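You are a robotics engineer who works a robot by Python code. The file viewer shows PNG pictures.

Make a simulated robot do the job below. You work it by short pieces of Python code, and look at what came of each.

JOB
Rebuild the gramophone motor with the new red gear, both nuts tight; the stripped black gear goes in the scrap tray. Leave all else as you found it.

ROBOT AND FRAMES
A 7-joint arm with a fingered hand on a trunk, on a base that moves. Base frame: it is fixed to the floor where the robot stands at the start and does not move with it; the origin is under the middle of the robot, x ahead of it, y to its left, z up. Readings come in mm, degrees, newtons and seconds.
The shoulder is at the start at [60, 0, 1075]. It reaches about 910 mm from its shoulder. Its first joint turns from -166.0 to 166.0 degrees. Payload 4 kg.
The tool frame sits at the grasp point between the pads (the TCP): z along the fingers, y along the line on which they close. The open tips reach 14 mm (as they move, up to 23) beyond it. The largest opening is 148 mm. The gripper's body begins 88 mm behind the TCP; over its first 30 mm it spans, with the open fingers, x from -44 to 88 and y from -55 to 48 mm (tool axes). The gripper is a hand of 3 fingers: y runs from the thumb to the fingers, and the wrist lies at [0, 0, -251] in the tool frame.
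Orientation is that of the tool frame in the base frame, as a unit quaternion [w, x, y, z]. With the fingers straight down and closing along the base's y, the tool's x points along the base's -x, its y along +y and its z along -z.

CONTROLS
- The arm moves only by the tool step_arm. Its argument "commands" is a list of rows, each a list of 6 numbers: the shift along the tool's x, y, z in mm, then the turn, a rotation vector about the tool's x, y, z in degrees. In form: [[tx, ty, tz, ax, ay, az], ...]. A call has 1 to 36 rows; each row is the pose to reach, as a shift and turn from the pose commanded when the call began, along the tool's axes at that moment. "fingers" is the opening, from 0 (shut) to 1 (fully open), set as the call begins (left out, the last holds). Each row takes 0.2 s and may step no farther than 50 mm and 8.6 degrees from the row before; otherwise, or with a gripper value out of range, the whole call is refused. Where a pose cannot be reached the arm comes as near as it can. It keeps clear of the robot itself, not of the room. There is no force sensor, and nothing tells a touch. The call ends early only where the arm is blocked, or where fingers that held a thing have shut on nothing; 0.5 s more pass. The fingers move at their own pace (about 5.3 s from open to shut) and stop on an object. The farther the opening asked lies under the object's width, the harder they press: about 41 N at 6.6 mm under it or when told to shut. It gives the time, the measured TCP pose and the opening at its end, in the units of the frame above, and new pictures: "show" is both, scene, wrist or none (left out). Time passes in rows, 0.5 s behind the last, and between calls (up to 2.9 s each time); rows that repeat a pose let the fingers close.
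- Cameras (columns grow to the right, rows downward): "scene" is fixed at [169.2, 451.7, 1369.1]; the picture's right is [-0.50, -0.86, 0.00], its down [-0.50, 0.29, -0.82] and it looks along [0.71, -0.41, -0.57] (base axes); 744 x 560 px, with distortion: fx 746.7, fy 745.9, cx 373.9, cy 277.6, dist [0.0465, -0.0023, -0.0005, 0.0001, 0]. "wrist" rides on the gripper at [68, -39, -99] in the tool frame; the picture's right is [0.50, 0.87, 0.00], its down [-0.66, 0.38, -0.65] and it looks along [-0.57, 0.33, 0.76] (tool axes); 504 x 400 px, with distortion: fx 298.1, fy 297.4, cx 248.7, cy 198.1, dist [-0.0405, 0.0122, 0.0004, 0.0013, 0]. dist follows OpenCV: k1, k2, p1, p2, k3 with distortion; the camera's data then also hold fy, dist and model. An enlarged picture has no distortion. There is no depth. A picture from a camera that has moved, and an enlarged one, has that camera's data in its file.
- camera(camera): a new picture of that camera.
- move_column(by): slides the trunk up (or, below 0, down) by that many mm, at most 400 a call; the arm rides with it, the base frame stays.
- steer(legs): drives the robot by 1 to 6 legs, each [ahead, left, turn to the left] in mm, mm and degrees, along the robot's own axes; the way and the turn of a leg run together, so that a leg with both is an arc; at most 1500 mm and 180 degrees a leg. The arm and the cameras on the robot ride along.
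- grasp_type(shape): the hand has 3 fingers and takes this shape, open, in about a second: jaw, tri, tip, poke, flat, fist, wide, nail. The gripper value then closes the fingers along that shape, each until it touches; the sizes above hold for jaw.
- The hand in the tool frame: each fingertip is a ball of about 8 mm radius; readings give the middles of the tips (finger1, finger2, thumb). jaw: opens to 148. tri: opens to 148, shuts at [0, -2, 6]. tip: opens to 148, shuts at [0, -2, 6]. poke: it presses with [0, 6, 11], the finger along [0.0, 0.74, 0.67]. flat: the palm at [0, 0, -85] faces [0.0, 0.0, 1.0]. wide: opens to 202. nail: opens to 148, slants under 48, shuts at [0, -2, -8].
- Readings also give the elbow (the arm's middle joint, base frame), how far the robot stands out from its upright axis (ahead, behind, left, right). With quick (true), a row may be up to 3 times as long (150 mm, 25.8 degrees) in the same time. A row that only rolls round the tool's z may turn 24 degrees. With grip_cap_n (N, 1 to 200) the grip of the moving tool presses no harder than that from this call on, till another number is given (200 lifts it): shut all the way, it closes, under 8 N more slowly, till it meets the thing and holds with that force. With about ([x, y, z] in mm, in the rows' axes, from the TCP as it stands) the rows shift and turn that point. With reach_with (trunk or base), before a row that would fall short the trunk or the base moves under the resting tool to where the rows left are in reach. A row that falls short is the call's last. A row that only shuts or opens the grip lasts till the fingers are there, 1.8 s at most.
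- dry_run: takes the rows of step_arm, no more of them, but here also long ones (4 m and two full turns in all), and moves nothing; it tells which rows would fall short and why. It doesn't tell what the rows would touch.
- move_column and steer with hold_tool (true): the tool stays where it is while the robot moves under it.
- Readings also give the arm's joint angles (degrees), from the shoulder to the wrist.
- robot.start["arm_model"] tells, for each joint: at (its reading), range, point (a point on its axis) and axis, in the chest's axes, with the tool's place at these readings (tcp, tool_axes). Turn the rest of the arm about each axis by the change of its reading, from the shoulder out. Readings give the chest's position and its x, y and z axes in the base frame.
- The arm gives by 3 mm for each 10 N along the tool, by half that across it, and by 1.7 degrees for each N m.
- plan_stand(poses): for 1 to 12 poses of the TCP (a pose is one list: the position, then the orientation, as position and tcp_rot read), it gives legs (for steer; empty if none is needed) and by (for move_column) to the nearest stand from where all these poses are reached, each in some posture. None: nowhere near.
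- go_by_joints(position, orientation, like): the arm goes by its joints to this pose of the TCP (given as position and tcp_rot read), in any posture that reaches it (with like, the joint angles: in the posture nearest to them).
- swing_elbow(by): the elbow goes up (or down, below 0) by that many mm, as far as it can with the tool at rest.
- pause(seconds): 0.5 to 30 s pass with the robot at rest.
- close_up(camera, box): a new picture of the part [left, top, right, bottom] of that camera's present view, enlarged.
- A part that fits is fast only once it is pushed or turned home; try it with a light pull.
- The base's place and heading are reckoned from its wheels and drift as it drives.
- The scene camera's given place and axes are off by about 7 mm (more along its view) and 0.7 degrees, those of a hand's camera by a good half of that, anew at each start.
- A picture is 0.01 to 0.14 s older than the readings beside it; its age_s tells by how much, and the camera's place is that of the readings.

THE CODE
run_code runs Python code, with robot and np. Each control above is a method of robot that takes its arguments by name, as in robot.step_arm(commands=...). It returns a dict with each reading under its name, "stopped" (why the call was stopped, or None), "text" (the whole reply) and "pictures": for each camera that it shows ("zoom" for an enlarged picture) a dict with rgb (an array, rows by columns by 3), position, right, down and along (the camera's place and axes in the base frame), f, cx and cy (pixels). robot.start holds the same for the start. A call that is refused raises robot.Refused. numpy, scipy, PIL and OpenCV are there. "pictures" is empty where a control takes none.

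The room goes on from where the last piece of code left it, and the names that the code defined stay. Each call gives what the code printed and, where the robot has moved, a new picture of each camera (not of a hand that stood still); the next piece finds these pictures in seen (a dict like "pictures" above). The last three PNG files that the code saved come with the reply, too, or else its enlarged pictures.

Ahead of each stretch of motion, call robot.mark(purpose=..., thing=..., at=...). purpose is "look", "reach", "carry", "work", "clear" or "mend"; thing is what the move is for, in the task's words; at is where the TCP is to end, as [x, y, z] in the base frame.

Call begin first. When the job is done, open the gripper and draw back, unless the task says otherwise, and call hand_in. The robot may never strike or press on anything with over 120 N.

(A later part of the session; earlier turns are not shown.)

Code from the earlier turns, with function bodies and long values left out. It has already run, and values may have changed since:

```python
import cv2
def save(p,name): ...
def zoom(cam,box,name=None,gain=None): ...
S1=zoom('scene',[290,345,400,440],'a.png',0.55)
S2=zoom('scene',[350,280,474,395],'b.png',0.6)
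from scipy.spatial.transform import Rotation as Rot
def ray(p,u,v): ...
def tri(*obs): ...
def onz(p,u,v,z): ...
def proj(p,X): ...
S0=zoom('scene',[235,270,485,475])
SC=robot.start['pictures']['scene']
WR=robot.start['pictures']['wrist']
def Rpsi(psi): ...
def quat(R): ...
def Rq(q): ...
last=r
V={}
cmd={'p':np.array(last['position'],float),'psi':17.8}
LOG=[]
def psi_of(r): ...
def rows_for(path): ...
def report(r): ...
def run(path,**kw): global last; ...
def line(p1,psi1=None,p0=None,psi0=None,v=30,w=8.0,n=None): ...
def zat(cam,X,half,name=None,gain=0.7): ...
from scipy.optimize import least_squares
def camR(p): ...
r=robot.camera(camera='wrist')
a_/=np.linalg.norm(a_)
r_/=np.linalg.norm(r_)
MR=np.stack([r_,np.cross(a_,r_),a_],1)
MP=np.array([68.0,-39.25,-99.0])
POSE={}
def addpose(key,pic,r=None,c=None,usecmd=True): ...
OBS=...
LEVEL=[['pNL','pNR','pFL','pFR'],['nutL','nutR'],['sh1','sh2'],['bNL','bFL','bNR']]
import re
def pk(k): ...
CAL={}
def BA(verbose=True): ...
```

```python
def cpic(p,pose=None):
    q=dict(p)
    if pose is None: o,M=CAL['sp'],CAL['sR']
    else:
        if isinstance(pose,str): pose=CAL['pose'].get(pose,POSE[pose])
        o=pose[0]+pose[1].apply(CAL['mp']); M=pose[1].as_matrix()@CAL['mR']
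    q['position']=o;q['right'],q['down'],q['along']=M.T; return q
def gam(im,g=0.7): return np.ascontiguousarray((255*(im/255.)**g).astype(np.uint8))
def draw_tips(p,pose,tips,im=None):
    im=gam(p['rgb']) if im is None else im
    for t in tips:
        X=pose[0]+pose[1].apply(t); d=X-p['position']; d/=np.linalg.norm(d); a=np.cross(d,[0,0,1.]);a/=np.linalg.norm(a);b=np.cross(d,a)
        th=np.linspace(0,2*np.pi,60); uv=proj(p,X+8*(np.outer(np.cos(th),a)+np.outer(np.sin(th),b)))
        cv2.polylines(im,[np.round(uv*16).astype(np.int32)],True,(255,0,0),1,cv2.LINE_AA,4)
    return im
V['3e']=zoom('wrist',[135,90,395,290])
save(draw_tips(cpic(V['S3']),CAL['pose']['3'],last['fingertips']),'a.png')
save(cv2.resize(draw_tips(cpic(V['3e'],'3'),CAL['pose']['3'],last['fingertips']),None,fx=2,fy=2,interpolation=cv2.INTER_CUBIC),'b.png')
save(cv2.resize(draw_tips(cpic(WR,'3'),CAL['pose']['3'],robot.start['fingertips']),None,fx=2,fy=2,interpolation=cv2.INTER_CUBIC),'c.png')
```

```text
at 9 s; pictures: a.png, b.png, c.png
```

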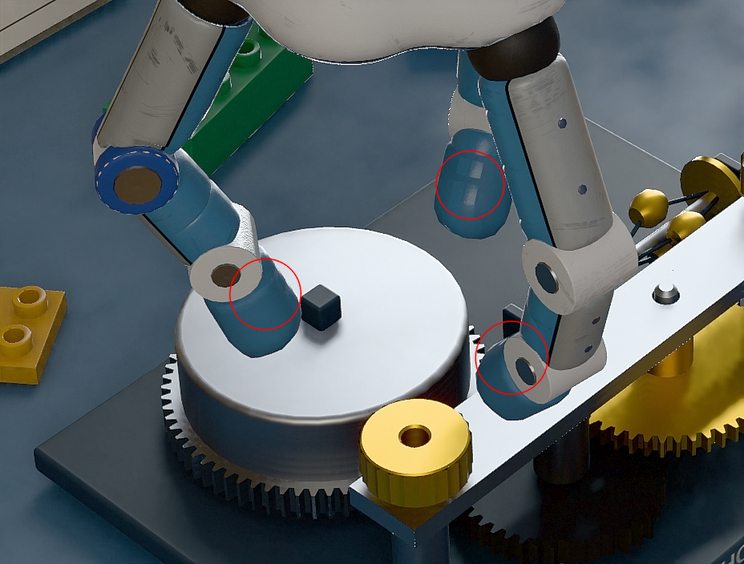

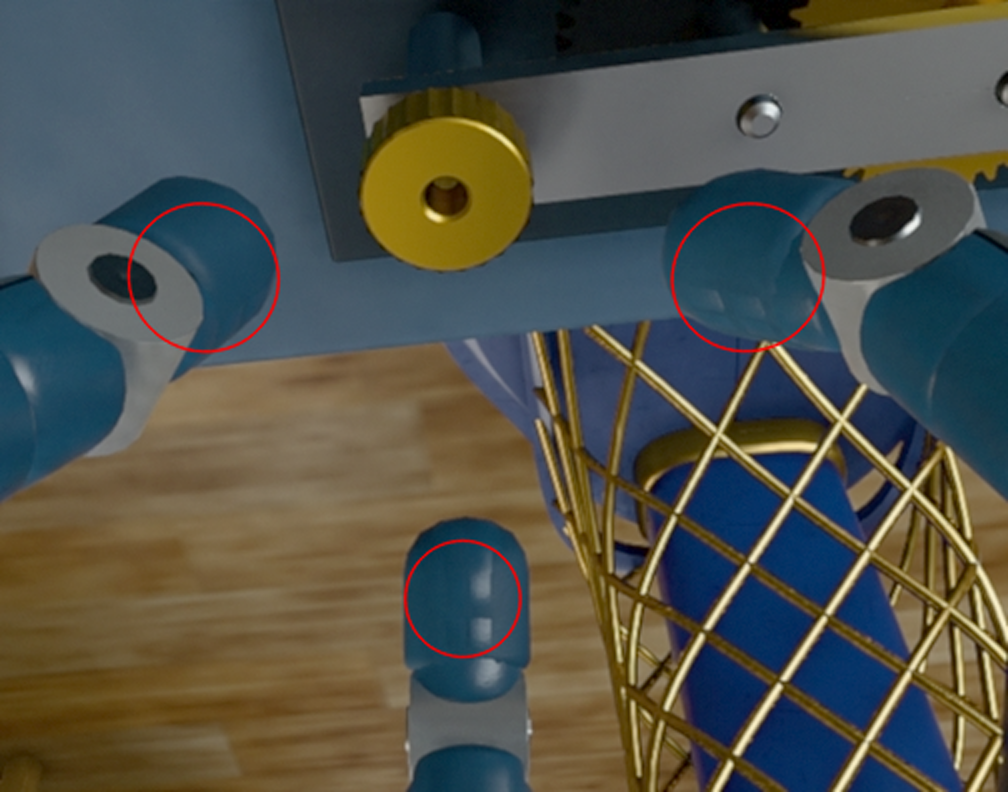

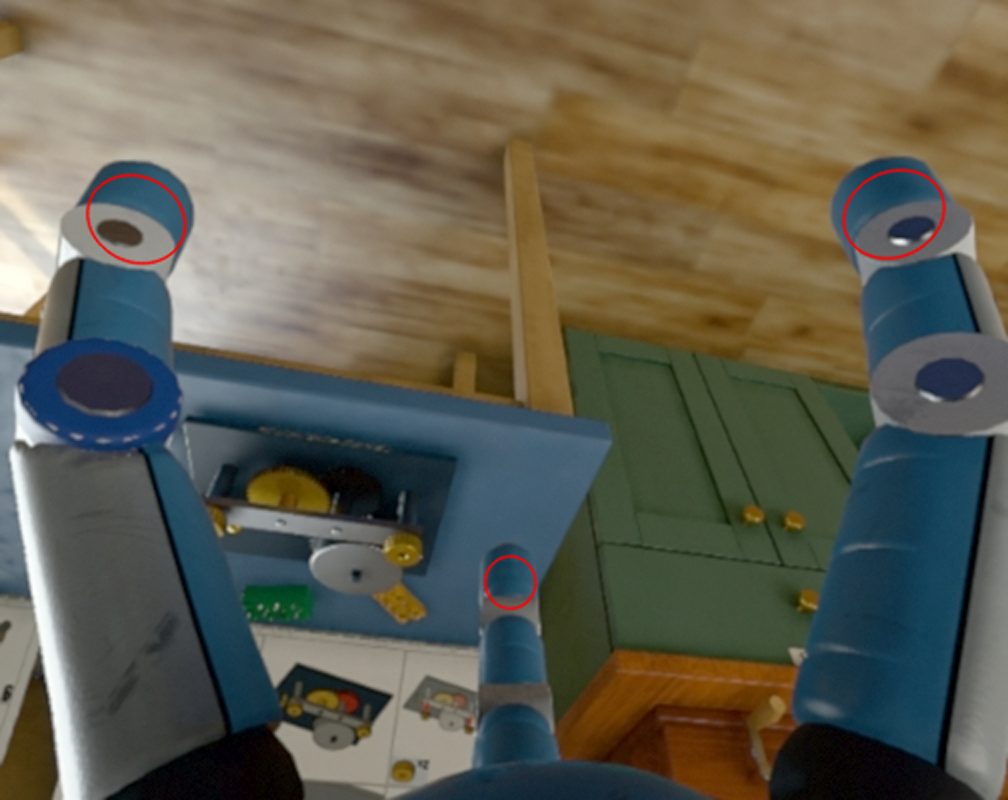

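```python
import inspect
MP0=MP.copy()
def BA(verbose=True,dz=-4.5):
    names=[n for n in dict.fromkeys(o[0] for o in OBS) if sum(o[0]==n for o in OBS)>1]; ob=[o for o in OBS if o[0] in names]
    pks=[k for k in POSE if any(o[1][0]!='S' and pk(o[1])==k for o in ob)]
    X0=[CAL['P'][n] if n in CAL.get('P',{}) else tri(*[(V[k],u,v) for m,k,u,v in ob if m==n])[0] for n in names]
    def unpack(x):
        c={'mp':MP+x[0:3],'mR':Rot.from_rotvec(x[3:6],degrees=True).as_matrix()@MR,'sp':SC['position']+x[6:9],'sR':Rot.from_rotvec(x[9:12],degrees=True).as_matrix()@camR(SC),'pose':{}}
        for i,k in enumerate(pks):
            d=x[12+6*i:18+6*i]; c['pose'][k]=(POSE[k][0]+d[:3],Rot.from_rotvec(d[3:],degrees=True)*POSE[k][1])
        c['P']=dict(zip(names,x[12+6*len(pks):].reshape(-1,3))); return c
    def res(x,det=False):
        c=unpack(x); out=[x[0:2]/5,[(x[2]-dz)/0.1],x[3:6]/0.4,x[6:9]/15,x[9:12]/0.8]
        for i in range(len(pks)): d=x[12+6*i:18+6*i]; out+=[d[:3]/0.5,d[3:]/0.12]
        cams={k:(p+R.apply(c['mp']),R.as_matrix()@c['mR']) for k,(p,R) in c['pose'].items()}
        for n,k,u,v in ob:
            o,M=(c['sp'],c['sR']) if k[0]=='S' else cams[pk(k)]
            q=M.T@(c['P'][n]-o); p=V[k]; e=np.array([p['cx']+p['f']*q[0]/q[2]-u,p['cy']+p['f']*q[1]/q[2]-v])
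            out.append(e/(2.0 if n[0]=='p' else 1.0))
            if det and np.abs(e).max()>1.8: print('  big',n,k,e)
        for L in LEVEL:
            z=np.array([c['P'][n][2] for n in L if n in names]); out.append((z-z.mean())/0.15)
        return np.concatenate(out)
    s=least_squares(res,np.concatenate([np.zeros(12+6*len(pks)),np.ravel(X0)]),loss='soft_l1',f_scale=2)
    CAL.update(unpack(s.x)); sd=np.sqrt(np.diag(np.linalg.inv(s.jac.T@s.jac)))
    if verbose:
        res(s.x,True); print('cost',s.cost,'mount',s.x[:6],sd[:6],'scene',s.x[6:12])
        for i,k in enumerate(pks): print(' pose',k,s.x[12+6*i:18+6*i],CAL['pose'][k][0])
        for n,d in zip(names,sd[12+6*len(pks):].reshape(-1,3)): print(n,CAL['P'][n],d)
BA()
nl=CAL['P']['nutL']
robot.mark(purpose='reach',thing='left nut',at=[nl[0],nl[1],831.5])
run(line([nl[0],nl[1],850],-205,n=2)+line([nl[0],nl[1],831.5],-205,p0=[nl[0],nl[1],850],psi0=-205,n=2),fingers=0.26)
V['4a']=zat('wrist',nl,80,'a.png'); V['S4']=zoom('scene',[270,345,394,438],'b.png',0.7)
V['4b']=zoom('wrist',[0,0,504,400],'c.png',0.6)
addpose('4',V['4a'])
```

```text
big sh1 1b [-0.03  2.63]
  big bNL 1b [ 0.78 -3.46]
cost 20.756471550851963 mount [ 5.34 -7.85 -4.5  -0.29  0.2  -0.1 ] [0.98 0.89 0.1  0.16 0.16 0.32] scene [-15.82 -11.    -2.56   0.42  -0.02  -0.27]
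 pose 1 [ 0.02  0.22  0.12  0.02  0.04 -0.  ] [607.46 124.21 976.71]
 pose 2 [-0.26 -0.12 -0.22 -0.01 -0.01  0.05] [654.71 169.72 924.89]
 pose 3 [ 0.25 -0.08  0.1   0.    0.01 -0.03] [660.19 196.3  879.21]
nutL [660.02 198.6  828.91] [0.42 0.43 1.51]
nutR [701.5   65.08 828.9 ] [0.79 0.84 1.5 ]
sh1 [674.85 150.73 816.32] [0.42 0.41 1.61]
sh2 [686.76 112.66 816.4 ] [0.55 0.56 1.6 ]
pNR [668.02  23.89 771.33] [0.92 1.13 2.  ]
pFR [819.12  70.79 771.34] [1.7  1.38 2.01]
pFL [760.88 260.28 771.34] [1.32 1.16 2.01]
bNL [646.13 206.76 813.89] [0.45 0.47 1.64]
pNL [609.02 213.43 771.33] [0.73 0.67 2.  ]
bFL [667.02 213.42 813.92] [0.48 0.52 1.63]
bNR [694.49  50.26 813.91] [0.87 0.9  1.63]
barrel [734.07 187.95 811.77] [0.85 0.66 1.78]
red [797.3  -20.52 789.69] [2.48 1.82 2.69]
t 10.4 pos [658.5, 198.7, 831.9] cmd [660.02 198.6  831.5 ] psi 155.3 cmd -205.0 tilt [-0.14 -0.09] gap 39.1 stopped None
   tips [[23.6, 14.5, 6.0], [-22.6, 14.6, 6.2], [-0.4, -26.8, 6.6]] j [-45.0, 37.8, -26.7, 111.2, 27.1, 37.3, 133.7]
4 [[658.3, 199.3, 830.0], [658.5, 198.7, 831.9], [660.0, 198.6, 831.5]]
at 10 s; pictures: scene, wrist, a.png, b.png, c.png
```

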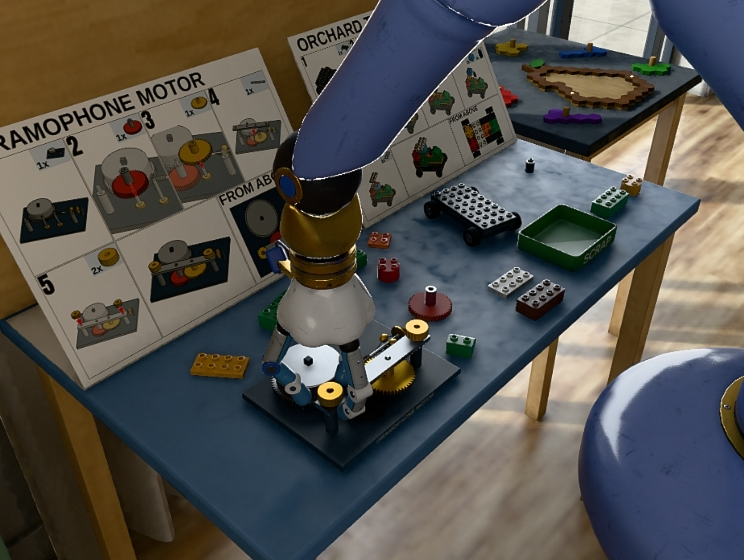

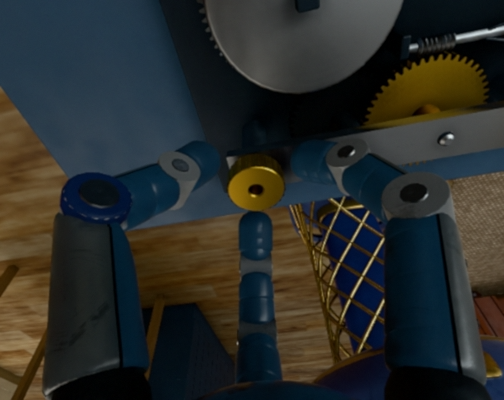

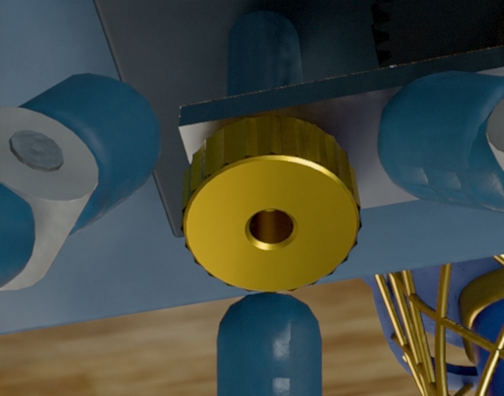

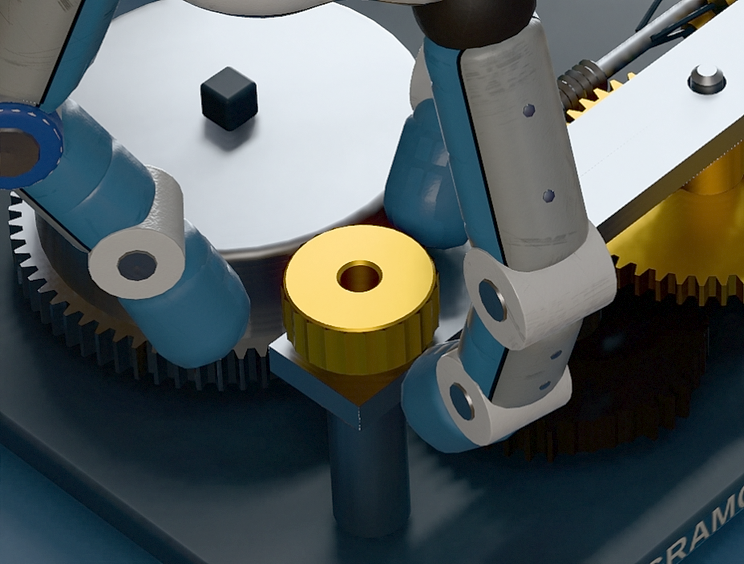

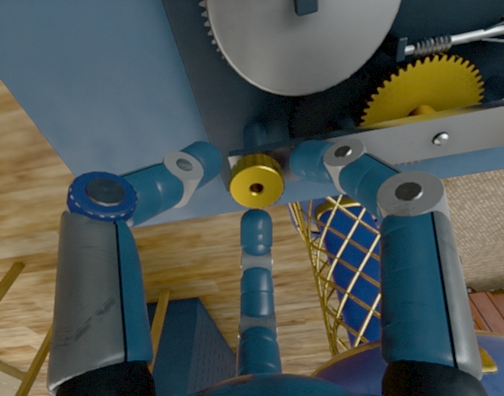

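```python
OBS+=[('nutL','4a',271,229),('bFL','4a',178.5,127),('sh1','4b',442,140.5),('pNL','4a',176,236)]
BA()
p,R=CAL['pose']['4']; print('nut in tool',R.inv().apply(CAL['P']['nutL']-p), 'world diff',CAL['P']['nutL']-p)
def circ(p,c,rad,im,col=(255,0,0),R=None):
    th=np.linspace(0,2*np.pi,90); q=np.stack([np.cos(th),np.sin(th),0*th],1)*rad
    if R is not None: q=R.apply(q)
    uv=proj(p,np.array(c)+q)
    cv2.polylines(im,[np.round(uv*16).astype(np.int32)],True,col,1,cv2.LINE_AA,4); return im
nl=CAL['P']['nutL']
for k,ps,nm in (('S4',None,'a.png'),('4a','4','b.png')):
    q=cpic(V[k],ps); im=draw_tips(q,CAL['pose']['4'],last['fingertips'])
    circ(q,nl,14,im); circ(q,nl-[0,0,12],14,im,(0,255,0)); circ(q,nl,4,im); save(im,nm)
```

```text
big sh1 1b [-0.44  2.44]
  big bNL 1b [ 0.81 -3.33]
  big sh1 3b [ 1.92 -0.18]
  big sh1 4b [-84.41  14.72]
cost 213.78503027382163 mount [ 5.01 -7.46 -4.5  -0.32  0.18 -0.06] [0.89 0.88 0.1  0.16 0.15 0.31] scene [-13.03 -11.7   -4.46   0.41  -0.05  -0.33]
 pose 1 [0.16 0.24 0.08 0.01 0.03 0.  ] [607.6  124.24 976.67]
 pose 2 [-0.38 -0.02 -0.17 -0.02  0.    0.05] [654.59 169.82 924.93]
 pose 3 [ 0.34 -0.03  0.45  0.   -0.01  0.01] [660.28 196.35 879.56]
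 pose 4 [-0.11 -0.18 -0.33 -0.02  0.   -0.05] [658.83 198.7  830.79]
nutL [660.04 198.54 830.16] [0.39 0.38 1.23]
nutR [701.25  65.6  830.11] [0.75 0.74 1.23]
sh1 [674.84 150.79 817.57] [0.39 0.38 1.33]
sh2 [686.6  112.97 817.67] [0.52 0.51 1.33]
pNR [667.92  24.65 772.9 ] [0.91 1.   1.66]
pFR [818.29  71.13 772.9 ] [1.55 1.31 1.66]
pFL [760.48 259.72 772.91] [1.2  1.1  1.66]
bNL [646.22 206.63 815.31] [0.43 0.42 1.36]
pNL [609.34 213.35 772.9 ] [0.69 0.55 1.66]
bFL [666.96 213.23 815.36] [0.44 0.45 1.35]
bNR [694.18  50.87 815.32] [0.84 0.8  1.36]
barrel [733.69 187.82 813.2 ] [0.73 0.63 1.5 ]
red [796.35 -19.6  791.29] [2.36 1.61 2.41]
nut in tool [ 1.17 -0.37  0.64] world diff [ 1.21 -0.16 -0.64]
at 10 s; pictures: a.png, b.png
```

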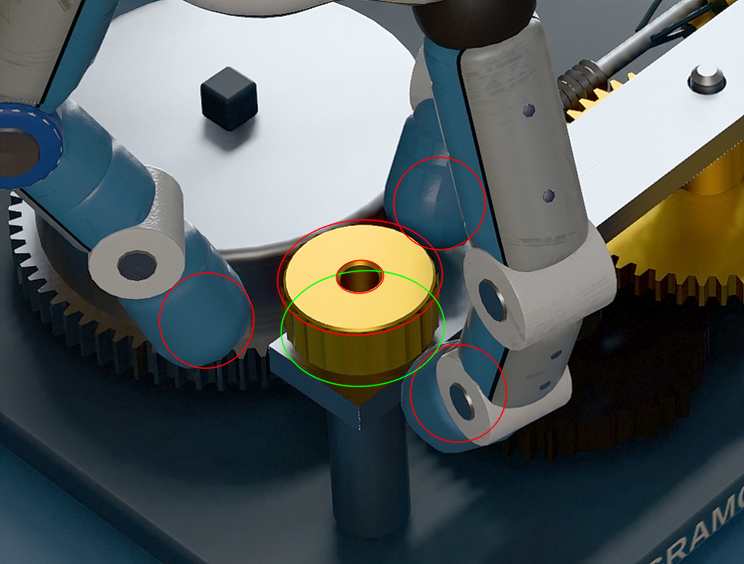

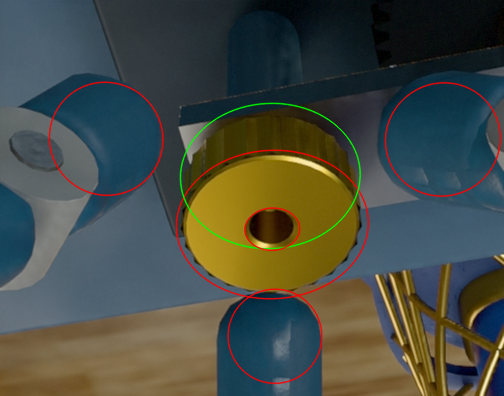

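```python
OBS=[('sh2',)+o[1:] if o[:2]==('sh1','4b') else o for o in OBS]
BA(False); p,R=CAL['pose']['4']; d=CAL['P']['nutL']-p; print(d,CAL['P']['nutL'],CAL['P']['nutR'])
tgt=cmd['p']+[d[0],d[1],0]
run(line(tgt,n=1)+[(tgt,cmd['psi'])]*2,fingers=0.0)
V['5a']=zat('wrist',nl,80,'a.png'); V['S5']=zoom('scene',[270,345,394,438],'b.png',0.7); addpose('5',V['5a'])
```

```text
[ 0.58 -0.01 -2.54] [659.88 198.77 828.61] [701.57  65.03 828.6 ]
t 12.8 pos [661.1, 199.0, 830.7] cmd [660.59 198.59 831.5 ] psi 155.3 cmd -205.0 tilt [-0.11  0.02] gap 21.4 stopped None
   tips [[15.3, 7.3, 5.4], [-13.9, 7.5, 5.4], [-0.1, -17.1, 4.8]] j [-44.8, 37.9, -26.6, 111.3, 27.2, 37.1, 133.5]
5 [[659.5, 198.1, 828.0], [661.1, 199.0, 830.7], [660.6, 198.6, 831.5]]
at 13 s; pictures: scene, wrist, a.png, b.png
```

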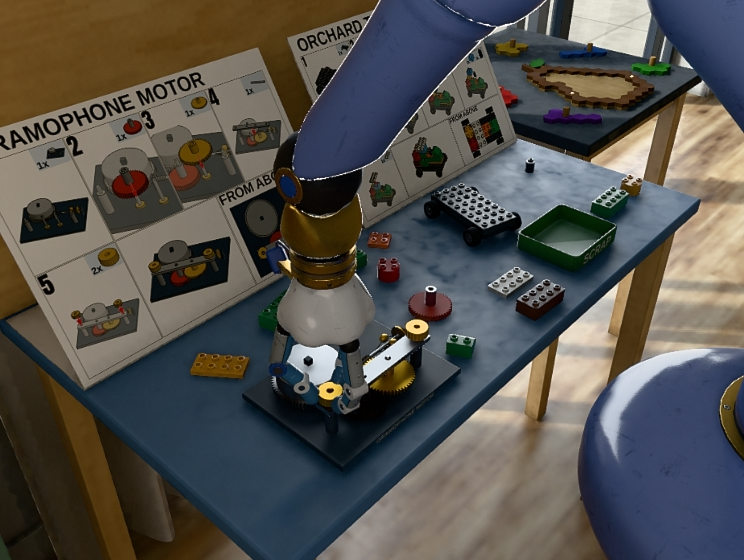

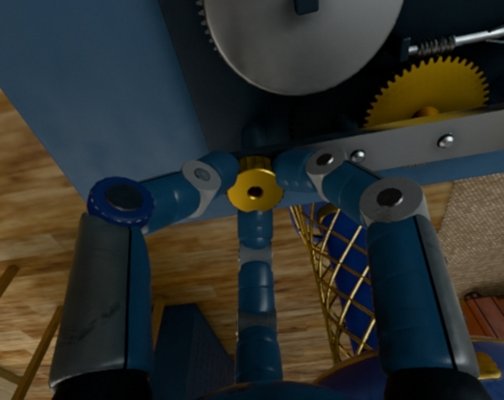

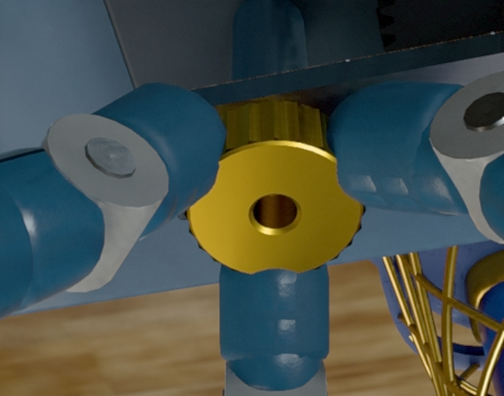

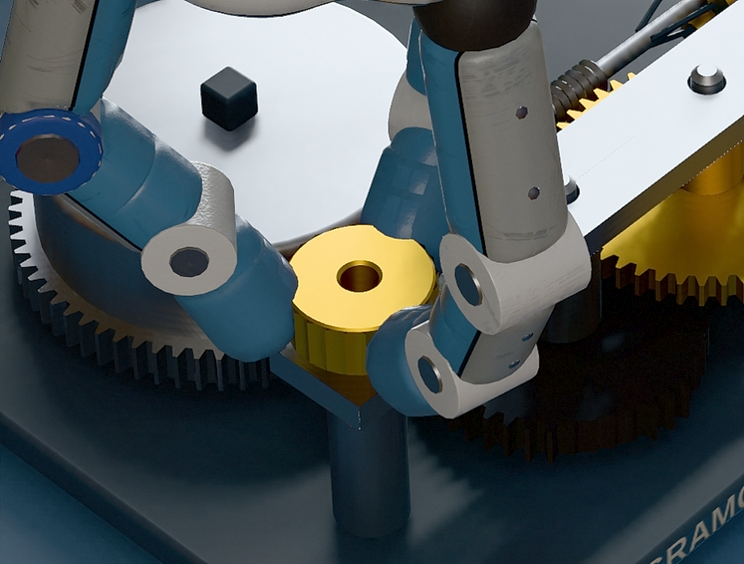

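```python
TOOL=(np.zeros(3),Rot.identity())
def tpic(p): return cpic(p,TOOL)
print(onz(tpic(V['4a']),271,229,2.5),onz(tpic(V['5a']),275,214,2.5))
robot.mark(purpose='work',thing='left nut',at=[660.3,198.7,832])
run(line([660.3,198.7,832.0],-85,w=15))
V['6a']=zoom('wrist',[176,126,336,253],'a.png',0.7); V['S6']=zoom('scene',[270,345,394,438],'b.png',0.7); addpose('6',V['6a'])
```

```text
[ 0.57 -0.27  2.5 ] [-0.72  0.13  2.5 ]
t 15.0 pos [659.4, 198.9, 831.6] cmd [660.3 198.7 832. ] psi -84.7 cmd -85.0 tilt [-0.16 -0.01] gap 22.2 stopped None
   tips [[15.3, 7.3, 5.4], [-14.1, 9.4, 5.0], [-0.1, -17.1, 4.8]] j [-21.6, 35.0, 2.3, 111.1, -2.2, 34.1, 37.9]
6 [[659.9, 197.9, 830.0], [659.4, 198.9, 831.6], [660.3, 198.7, 832.0]]
at 15 s; pictures: scene, wrist, a.png, b.png
```

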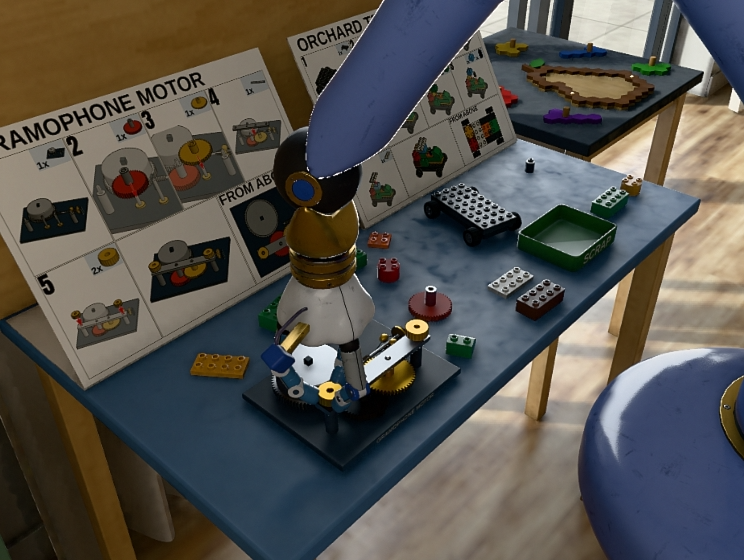

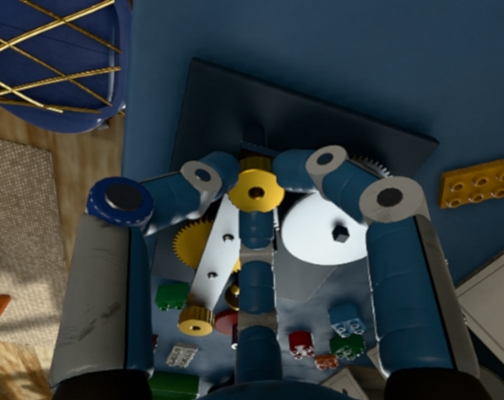

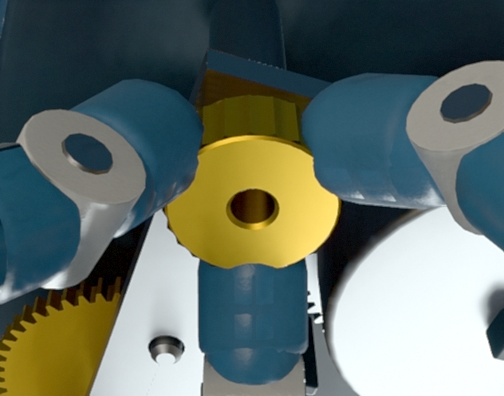

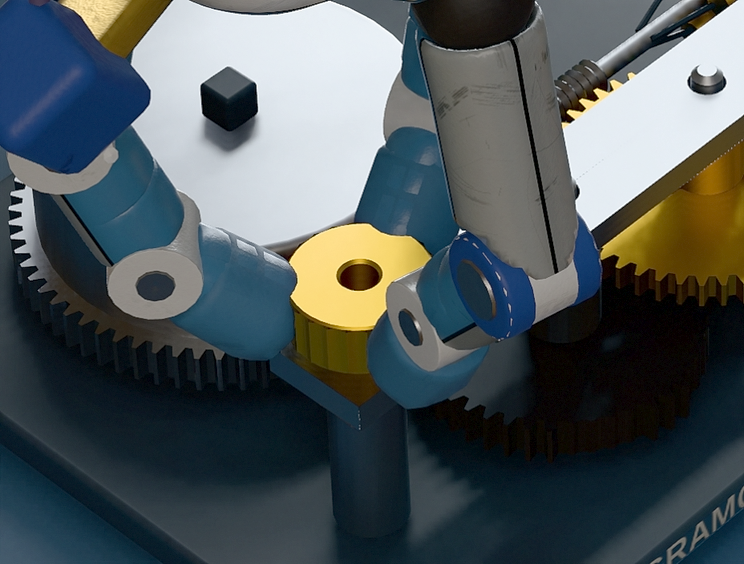

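```python
def shift(pa,pb,c,h=28,s=40):
    A=cv2.cvtColor(pa['rgb'],cv2.COLOR_RGB2GRAY).astype(np.float32);B=cv2.cvtColor(pb['rgb'],cv2.COLOR_RGB2GRAY).astype(np.float32)
    u,v=c;T=A[v-h:v+h,u-h:u+h];u0=max(0,u-h-s);v0=max(0,v-h-s);M=cv2.matchTemplate(B[v0:v+h+s,u0:u+h+s],T,cv2.TM_CCOEFF_NORMED)
    j,i=np.unravel_index(M.argmax(),M.shape); f=lambda a,b,c:0.5*(a-c)/(a-2*b+c)
    try: return np.array([i+f(*M[j,i-1:i+2])+u0-(u-h),j+f(*M[j-1:j+2,i])+v0-(v-h)]),round(float(M.max()),2)
    except Exception: return None
print('rise',shift(V['S4'],V['S5'],(360,276)),shift(V['S4'],V['S6'],(360,276)),'motor',shift(V['S4'],V['S6'],(230,100),40))
run(line([660.3,198.7,832.9],130,w=20))
V['7a']=zoom('wrist',[176,126,336,253],'a.png',0.7); V['S7']=zoom('scene',[270,345,394,438],'b.png',0.7); addpose('7',V['7a'])
print('rise',shift(V['S4'],V['S7'],(360,276)),'motor',shift(V['S4'],V['S7'],(230,100),40),shift(V['S4'],V['S7'],(706,80),25))
```

```text
rise (array([0.01, 0.01]), 1.0) (array([-0.2 , -1.45]), 0.98) motor (array([ 0., -0.]), 1.0)
t 17.7 pos [659.4, 199.6, 831.9] cmd [660.3 198.7 832.9] psi 130.3 cmd 130.0 tilt [ 0. -0.] gap 21.9 stopped None
   tips [[15.3, 7.3, 5.4], [-14.1, 9.4, 5.0], [-0.1, -17.1, 4.8]] j [15.5, 47.5, 51.0, 111.3, -51.2, 47.4, -137.9]
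7 [[660.4, 197.6, 830.5], [659.4, 199.6, 831.9], [660.3, 198.7, 832.9]]
rise (array([30.6,  0.9]), 0.43) motor (array([ 0.15, -0.37]), 0.79) (array([-0.02, -0.04]), 1.0)
at 18 s; pictures: scene, wrist, a.png, b.png
```

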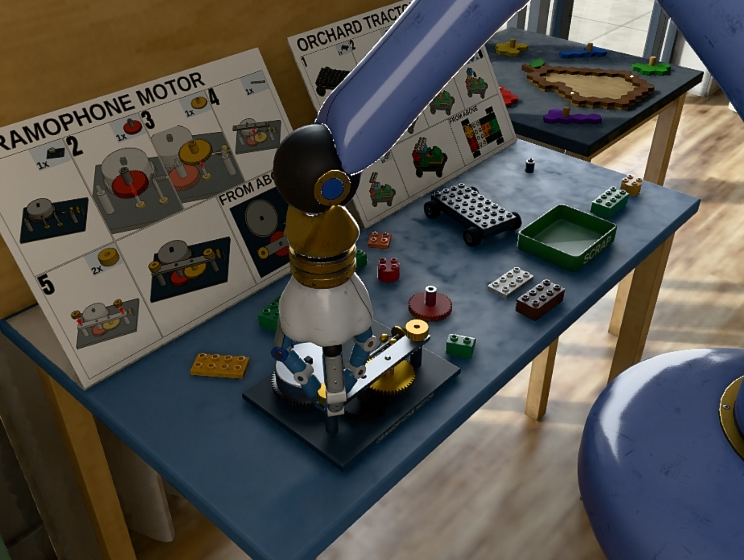

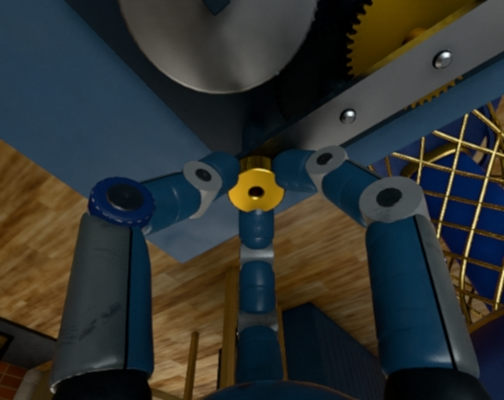

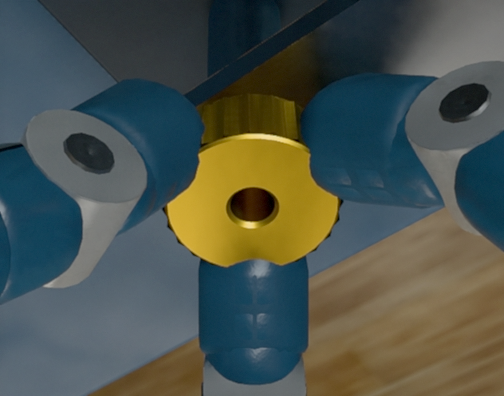

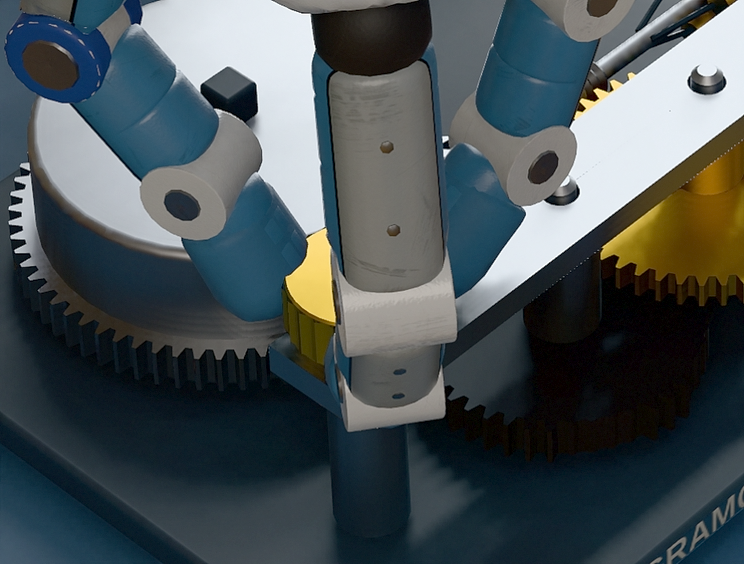

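```python
def zaxis(p,u,v,xy):
    o,d=ray(p,u,v); t=((np.array(xy[:2])-o[:2])@d[:2])/(d[:2]@d[:2]); return o+t*d
nl=CAL['P']['nutL']
print('stud top',zaxis(cpic(V['2a'],'2'),178,110,nl),zaxis(cpic(V['3a'],'3'),260,193,nl))
print('px/mm',proj(cpic(V['S4']),nl+[0,0,1])-proj(cpic(V['S4']),nl))
def hold(n=1): return [(cmd['p'].copy(),cmd['psi'])]*n
def regrip(p,psi,op=0.235):
    run(hold(1),fingers=op)
    run(line(p,psi,w=23.5))
    run(hold(1),fingers=0.0)
regrip([660.3,198.7,832.6],-205)
V['S8']=zoom('scene',[270,345,394,438],'a.png',0.7); print('rise',shift(V['S4'],V['S8'],(360,276)))
run(line([660.3,198.7,834.2],155,w=22.5))
V['9a']=zoom('wrist',[176,126,336,253],'c.png',0.7); V['S9']=zoom('scene',[270,345,394,438],'b.png',0.7); addpose('9',V['9a'])
print('rise',shift(V['S4'],V['S9'],(360,276)),'motor',shift(V['S4'],V['S9'],(706,80),25))
```

```text
stud top [660.03 198.95 821.86] [659.87 198.8  822.48]
px/mm [[-0.24 -4.26]]
t 19.7 pos [659.8, 199.0, 833.8] cmd [660.3 198.7 832.9] psi 129.8 cmd 130.0 tilt [ 0. -0.] gap 34.6 stopped None
   tips [[22.1, 12.6, 4.8], [-22.3, 12.5, 5.4], [-0.1, -26.2, 5.6]] j [15.6, 47.3, 51.1, 111.3, -50.9, 47.5, -137.8]
t 23.0 pos [660.9, 198.3, 834.1] cmd [660.3 198.7 832.6] psi 154.9 cmd -205.0 tilt [0.02 0.11] gap 34.6 stopped None
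   tips [[22.1, 12.6, 4.8], [-22.3, 12.5, 5.4], [-0.1, -26.2, 5.6]] j [-45.9, 37.8, -28.1, 111.3, 28.5, 37.7, 132.9]
t 24.5 pos [660.3, 199.8, 831.5] cmd [660.3 198.7 832.6] psi 155.2 cmd -205.0 tilt [0.14 0.09] gap 20.2 stopped None
   tips [[14.0, 8.1, 5.0], [-14.0, 9.0, 5.1], [-0.2, -15.6, 5.0]] j [-45.8, 37.9, -27.9, 111.3, 28.4, 37.5, 132.6]
rise (array([-0.2 , -3.97]), 1.0)
t 28.2 pos [660.7, 199.4, 833.3] cmd [660.3 198.7 834.2] psi 155.4 cmd 155.0 tilt [0.25 0.06] gap 20.6 stopped None
   tips [[15.6, 8.7, 4.6], [-14.8, 9.2, 5.1], [-0.2, -15.6, 5.0]] j [18.4, 50.1, 55.6, 111.4, -55.6, 50.2, -160.0]
9 [[659.9, 200.2, 832.8], [660.7, 199.4, 833.3], [660.3, 198.7, 834.2]]
rise (array([-0.4 , -8.22]), 0.99) motor (array([-0.01, -0.05]), 1.0)
at 28 s; pictures: scene, wrist, a.png, c.png, b.png
```

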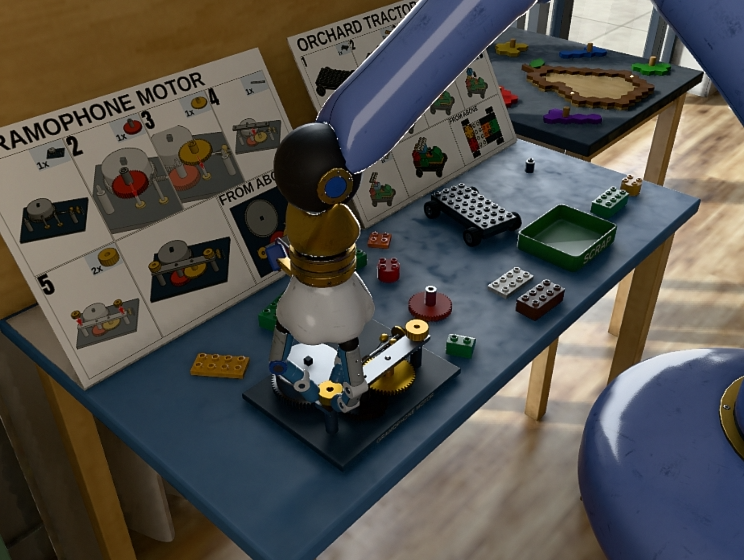

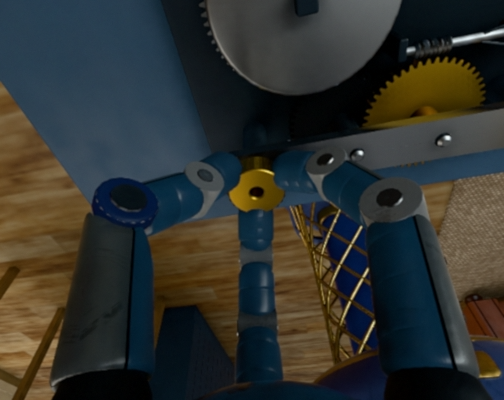

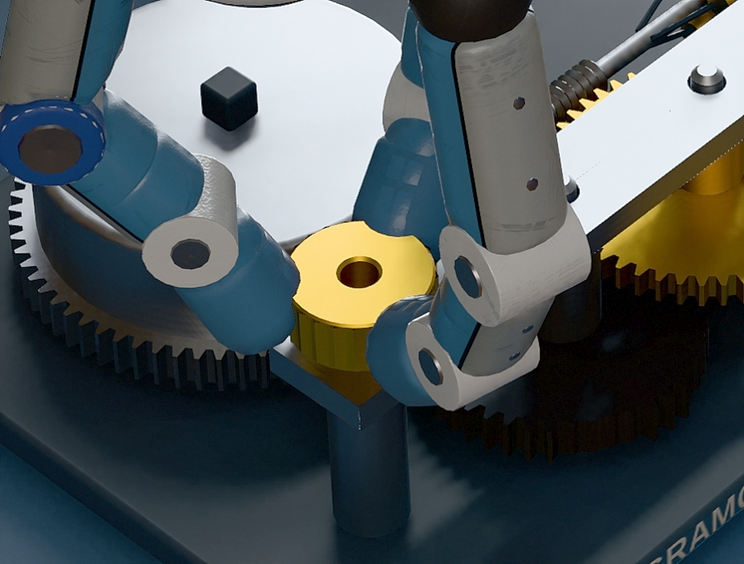

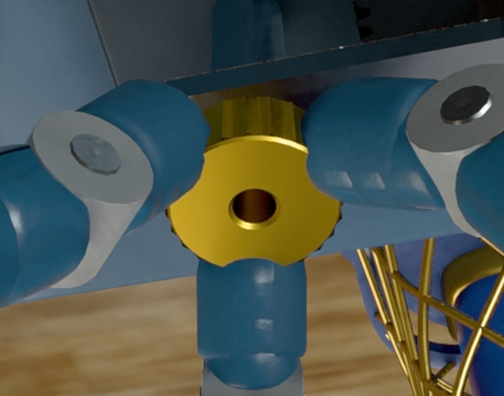

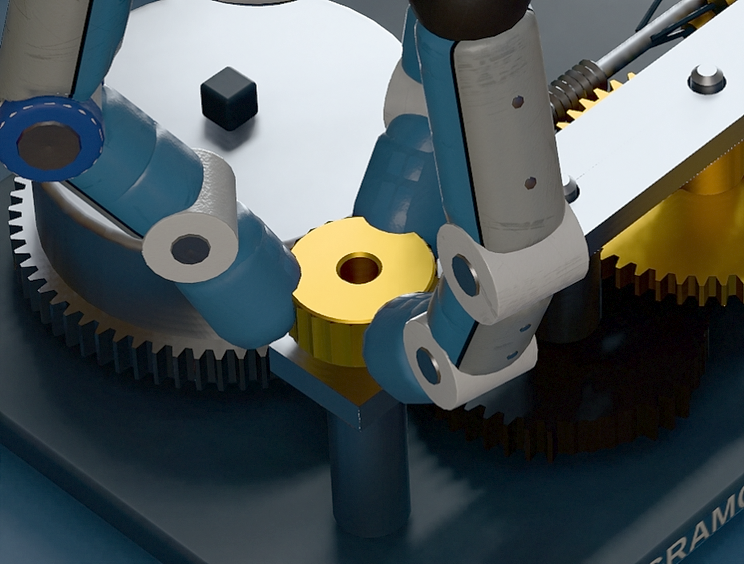

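```python
def regrip(p,psi,op=0.225,cap=20):
    run(hold(1),fingers=op)
    run(line(p,psi,w=23.5))
    run(hold(1),fingers=0.0,grip_cap_n=cap)
rise=1.93; turnsL=695/360
for k in range(2):
    z=830.5+rise
    regrip([660.3,198.7,z],-205)
    S=zoom('scene',[270,345,394,438]); s0=shift(V['S4'],S,(360,276))
    run(line([660.3,198.7,z+2.0],155,w=22.5)); turnsL+=1
    S=zoom('scene',[270,345,394,438],'a.png',0.7); s1=shift(V['S4'],S,(360,276))
    rise=-s1[0][1]/4.26; print('== turns',turnsL,'rise',s0,s1,rise)
    if abs(rise-turnsL)>0.25: break
Wn=zoom('wrist',[176,126,336,253],'b.png',0.7)
```

```text
t 29.5 pos [659.4, 198.7, 834.1] cmd [660.3 198.7 834.2] psi 155.0 cmd 155.0 tilt [0.27 0.17] gap 32.2 stopped None
   tips [[20.9, 11.6, 6.1], [-20.7, 12.2, 6.0], [-0.2, -23.5, 5.5]] j [18.5, 49.9, 55.6, 111.5, -55.4, 50.3, -159.9]
t 33.2 pos [660.3, 199.4, 831.7] cmd [660.3  198.7  832.43] psi 154.8 cmd -205.0 tilt [ 0.22 -0.05] gap 31.9 stopped None
   tips [[20.9, 11.6, 6.1], [-20.7, 12.2, 6.0], [-0.2, -23.5, 5.5]] j [-46.2, 38.0, -28.3, 111.2, 28.5, 37.6, 133.0]
t 34.5 pos [660.9, 199.8, 831.0] cmd [660.3  198.7  832.43] psi 155.2 cmd -205.0 tilt [0.27 0.17] gap 19.7 stopped None
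   tips [[15.5, 8.3, 5.2], [-16.3, 9.9, 6.1], [-0.5, -17.0, 6.3]] j [-46.1, 38.1, -28.2, 111.1, 28.4, 37.5, 132.8]
t 38.2 pos [662.2, 200.8, 832.6] cmd [660.3  198.7  834.43] psi 155.4 cmd 155.0 tilt [-0.05 -0.22] gap 18.6 stopped None
   tips [[15.5, 6.9, 4.8], [-15.7, 9.9, 5.8], [-0.5, -17.0, 6.3]] j [18.5, 50.5, 55.9, 111.0, -55.6, 51.0, -160.2]
== turns 2.9305555555555554 rise (array([-0.4 , -8.22]), 0.99) (array([ -0.67, -12.44]), 0.99) 2.9194037049589023
t 39.3 pos [660.5, 198.4, 834.2] cmd [660.3  198.7  834.43] psi 155.0 cmd 155.0 tilt [ 0.09 -0.14] gap 33.1 stopped None
   tips [[21.4, 11.7, 6.4], [-21.2, 11.6, 5.6], [0.6, -25.3, 5.9]] j [18.5, 50.3, 55.9, 111.1, -55.4, 51.0, -160.0]
t 43.0 pos [660.6, 198.7, 834.0] cmd [660.3  198.7  833.42] psi 154.8 cmd -205.0 tilt [ 0. -0.] gap 33.0 stopped None
   tips [[21.4, 11.7, 6.4], [-21.2, 11.6, 5.6], [0.6, -25.3, 5.9]] j [-46.1, 37.8, -28.2, 111.3, 28.4, 37.8, 133.0]
t 44.1 pos [659.7, 198.5, 833.0] cmd [660.3  198.7  833.42] psi 155.2 cmd -205.0 tilt [ 0. -0.] gap 21.1 stopped None
   tips [[14.6, 7.6, 5.5], [-15.1, 8.5, 6.1], [-0.2, -17.9, 4.6]] j [-46.1, 37.9, -28.1, 111.3, 28.2, 37.6, 132.8]
t 47.8 pos [659.9, 200.0, 834.6] cmd [660.3  198.7  835.42] psi 155.2 cmd 155.0 tilt [ 0. -0.] gap 20.6 stopped None
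   tips [[15.0, 9.2, 6.1], [-15.1, 8.5, 6.1], [-0.1, -17.5, 4.7]] j [19.2, 51.1, 56.9, 111.1, -56.3, 51.6, -159.6]
== turns 3.9305555555555554 rise (array([ -0.63, -12.51]), 0.98) (array([ -0.88, -16.8 ]), 0.99) 3.9447870088015367
at 48 s; pictures: scene, wrist, a.png, b.png
```

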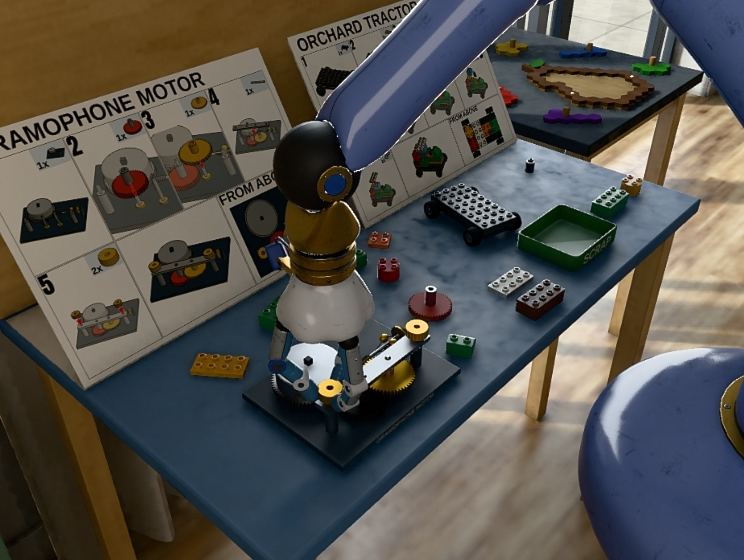

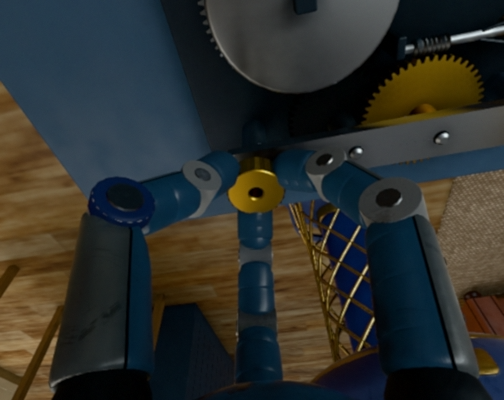

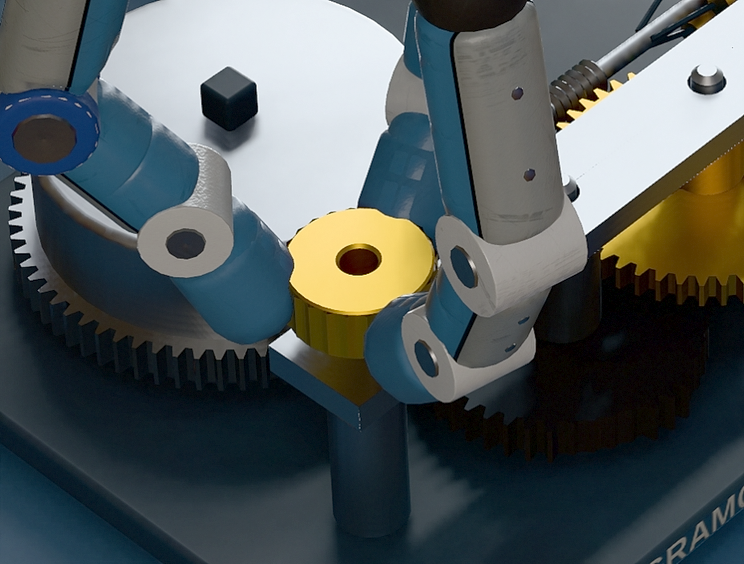

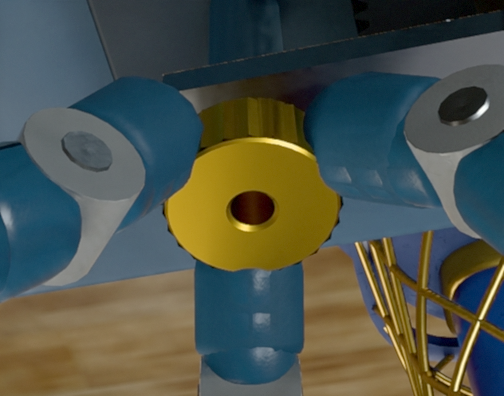

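```python
for k in range(2):
    z=830.5+rise
    regrip([660.3,198.9,z],-205)
    S=zoom('scene',[270,345,394,438]); s0=shift(V['S4'],S,(360,276))
    run(line([660.3,198.9,z+2.2],155,w=22.5)); turnsL+=1
    S=zoom('scene',[270,345,394,438],'a.png',0.7); s1=shift(V['S4'],S,(360,276))
    rise=-s1[0][1]/4.27; print('== turns',turnsL,'rise',s0,s1,rise)
    if abs(rise-turnsL)>0.2: break
Wn=zoom('wrist',[176,126,336,253],'b.png',0.7)
```

```text
t 49.0 pos [660.3, 199.6, 836.5] cmd [660.3  198.7  835.42] psi 155.0 cmd 155.0 tilt [ 0. -0.] gap 33.7 stopped None
   tips [[21.4, 13.0, 5.4], [-22.0, 13.7, 6.6], [0.1, -24.0, 5.1]] j [19.3, 50.9, 57.0, 111.0, -56.1, 51.7, -159.5]
t 52.7 pos [660.9, 200.3, 835.3] cmd [660.3  198.9  834.44] psi 154.9 cmd -205.0 tilt [0.05 0.22] gap 34.8 stopped None
   tips [[21.4, 13.0, 5.4], [-22.0, 13.7, 6.6], [0.1, -24.0, 5.1]] j [-44.8, 37.4, -26.7, 111.2, 26.7, 37.4, 134.1]
t 53.9 pos [661.0, 198.9, 834.1] cmd [660.3  198.9  834.44] psi 155.0 cmd -205.0 tilt [0.02 0.11] gap 22.9 stopped None
   tips [[15.5, 6.9, 5.0], [-16.2, 9.6, 4.9], [0.5, -17.0, 4.8]] j [-44.7, 37.4, -26.5, 111.2, 26.7, 37.4, 134.0]
t 57.6 pos [660.7, 199.9, 837.8] cmd [660.3  198.9  836.64] psi 155.5 cmd 155.0 tilt [-0.27 -0.18] gap 22.9 stopped None
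   tips [[15.5, 6.9, 5.0], [-14.8, 9.2, 5.1], [0.5, -17.0, 4.8]] j [19.1, 50.7, 56.9, 110.7, -55.4, 52.0, -160.6]
== turns 4.930555555555555 rise (array([ -0.84, -16.78]), 0.99) (array([ -7.79, -32.18]), 0.99) 7.536396314444532
at 58 s; pictures: scene, wrist, a.png, b.png
```

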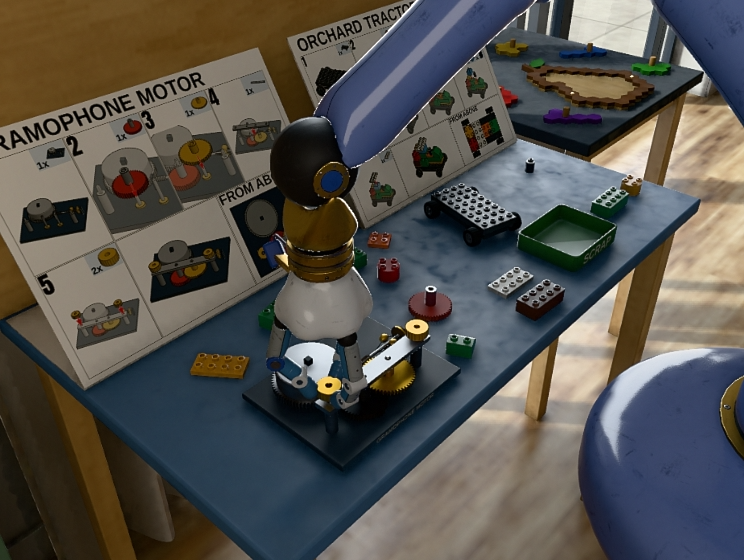

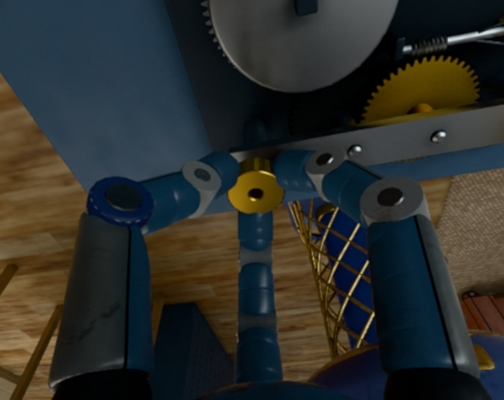

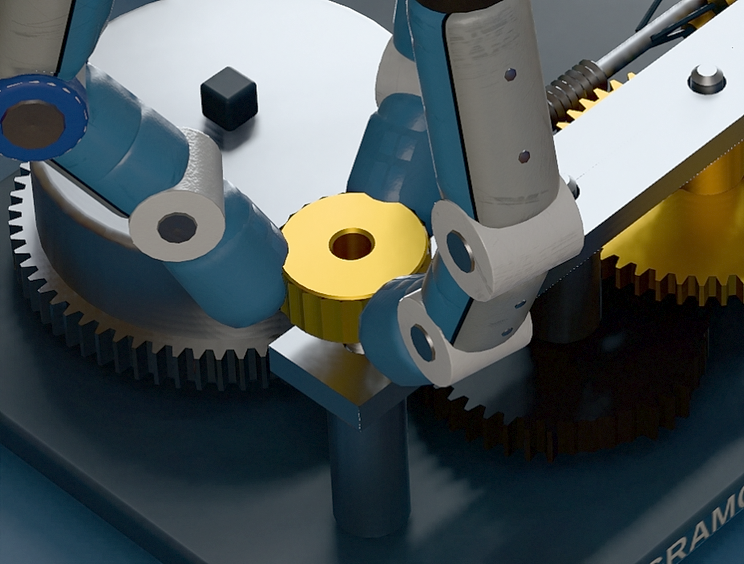

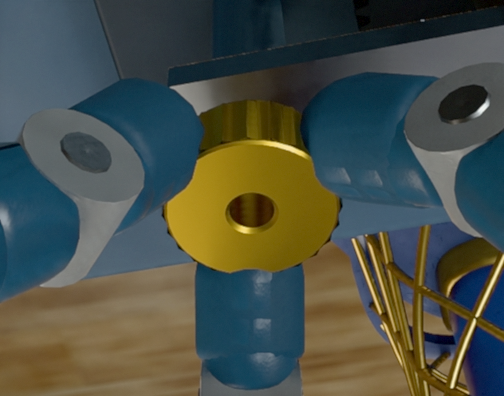

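```python
V['10a']=Wn; addpose('10',Wn)
V['S10']=zoom('scene',[180,330,304,423],'a.png',0.6)
save(cv2.resize(gam(V['2c']['rgb'][90:200,400:504]),None,fx=6,fy=6,interpolation=cv2.INTER_CUBIC),'b.png')
save(cv2.resize(gam(V['1c']['rgb'][290:396,150:400]),None,fx=4,fy=4,interpolation=cv2.INTER_CUBIC),'c.png')
print(tri((cpic(S2),661,385),(cpic(V['2b'],'2'),62,280)))
print('plate bottom',zaxis(cpic(S2),609,459,CAL['P']['pNR']),CAL['P']['pNR'])
```

```text
10 [[660.4, 200.4, 836.7], [660.7, 199.9, 837.8], [660.3, 198.9, 836.6]]
(array([687.38,  -6.8 , 758.22]), [0.04, 0.04])
plate bottom [667.87  23.58 763.07] [668.04  23.79 771.02]
at 58 s; pictures: a.png, b.png, c.png
```

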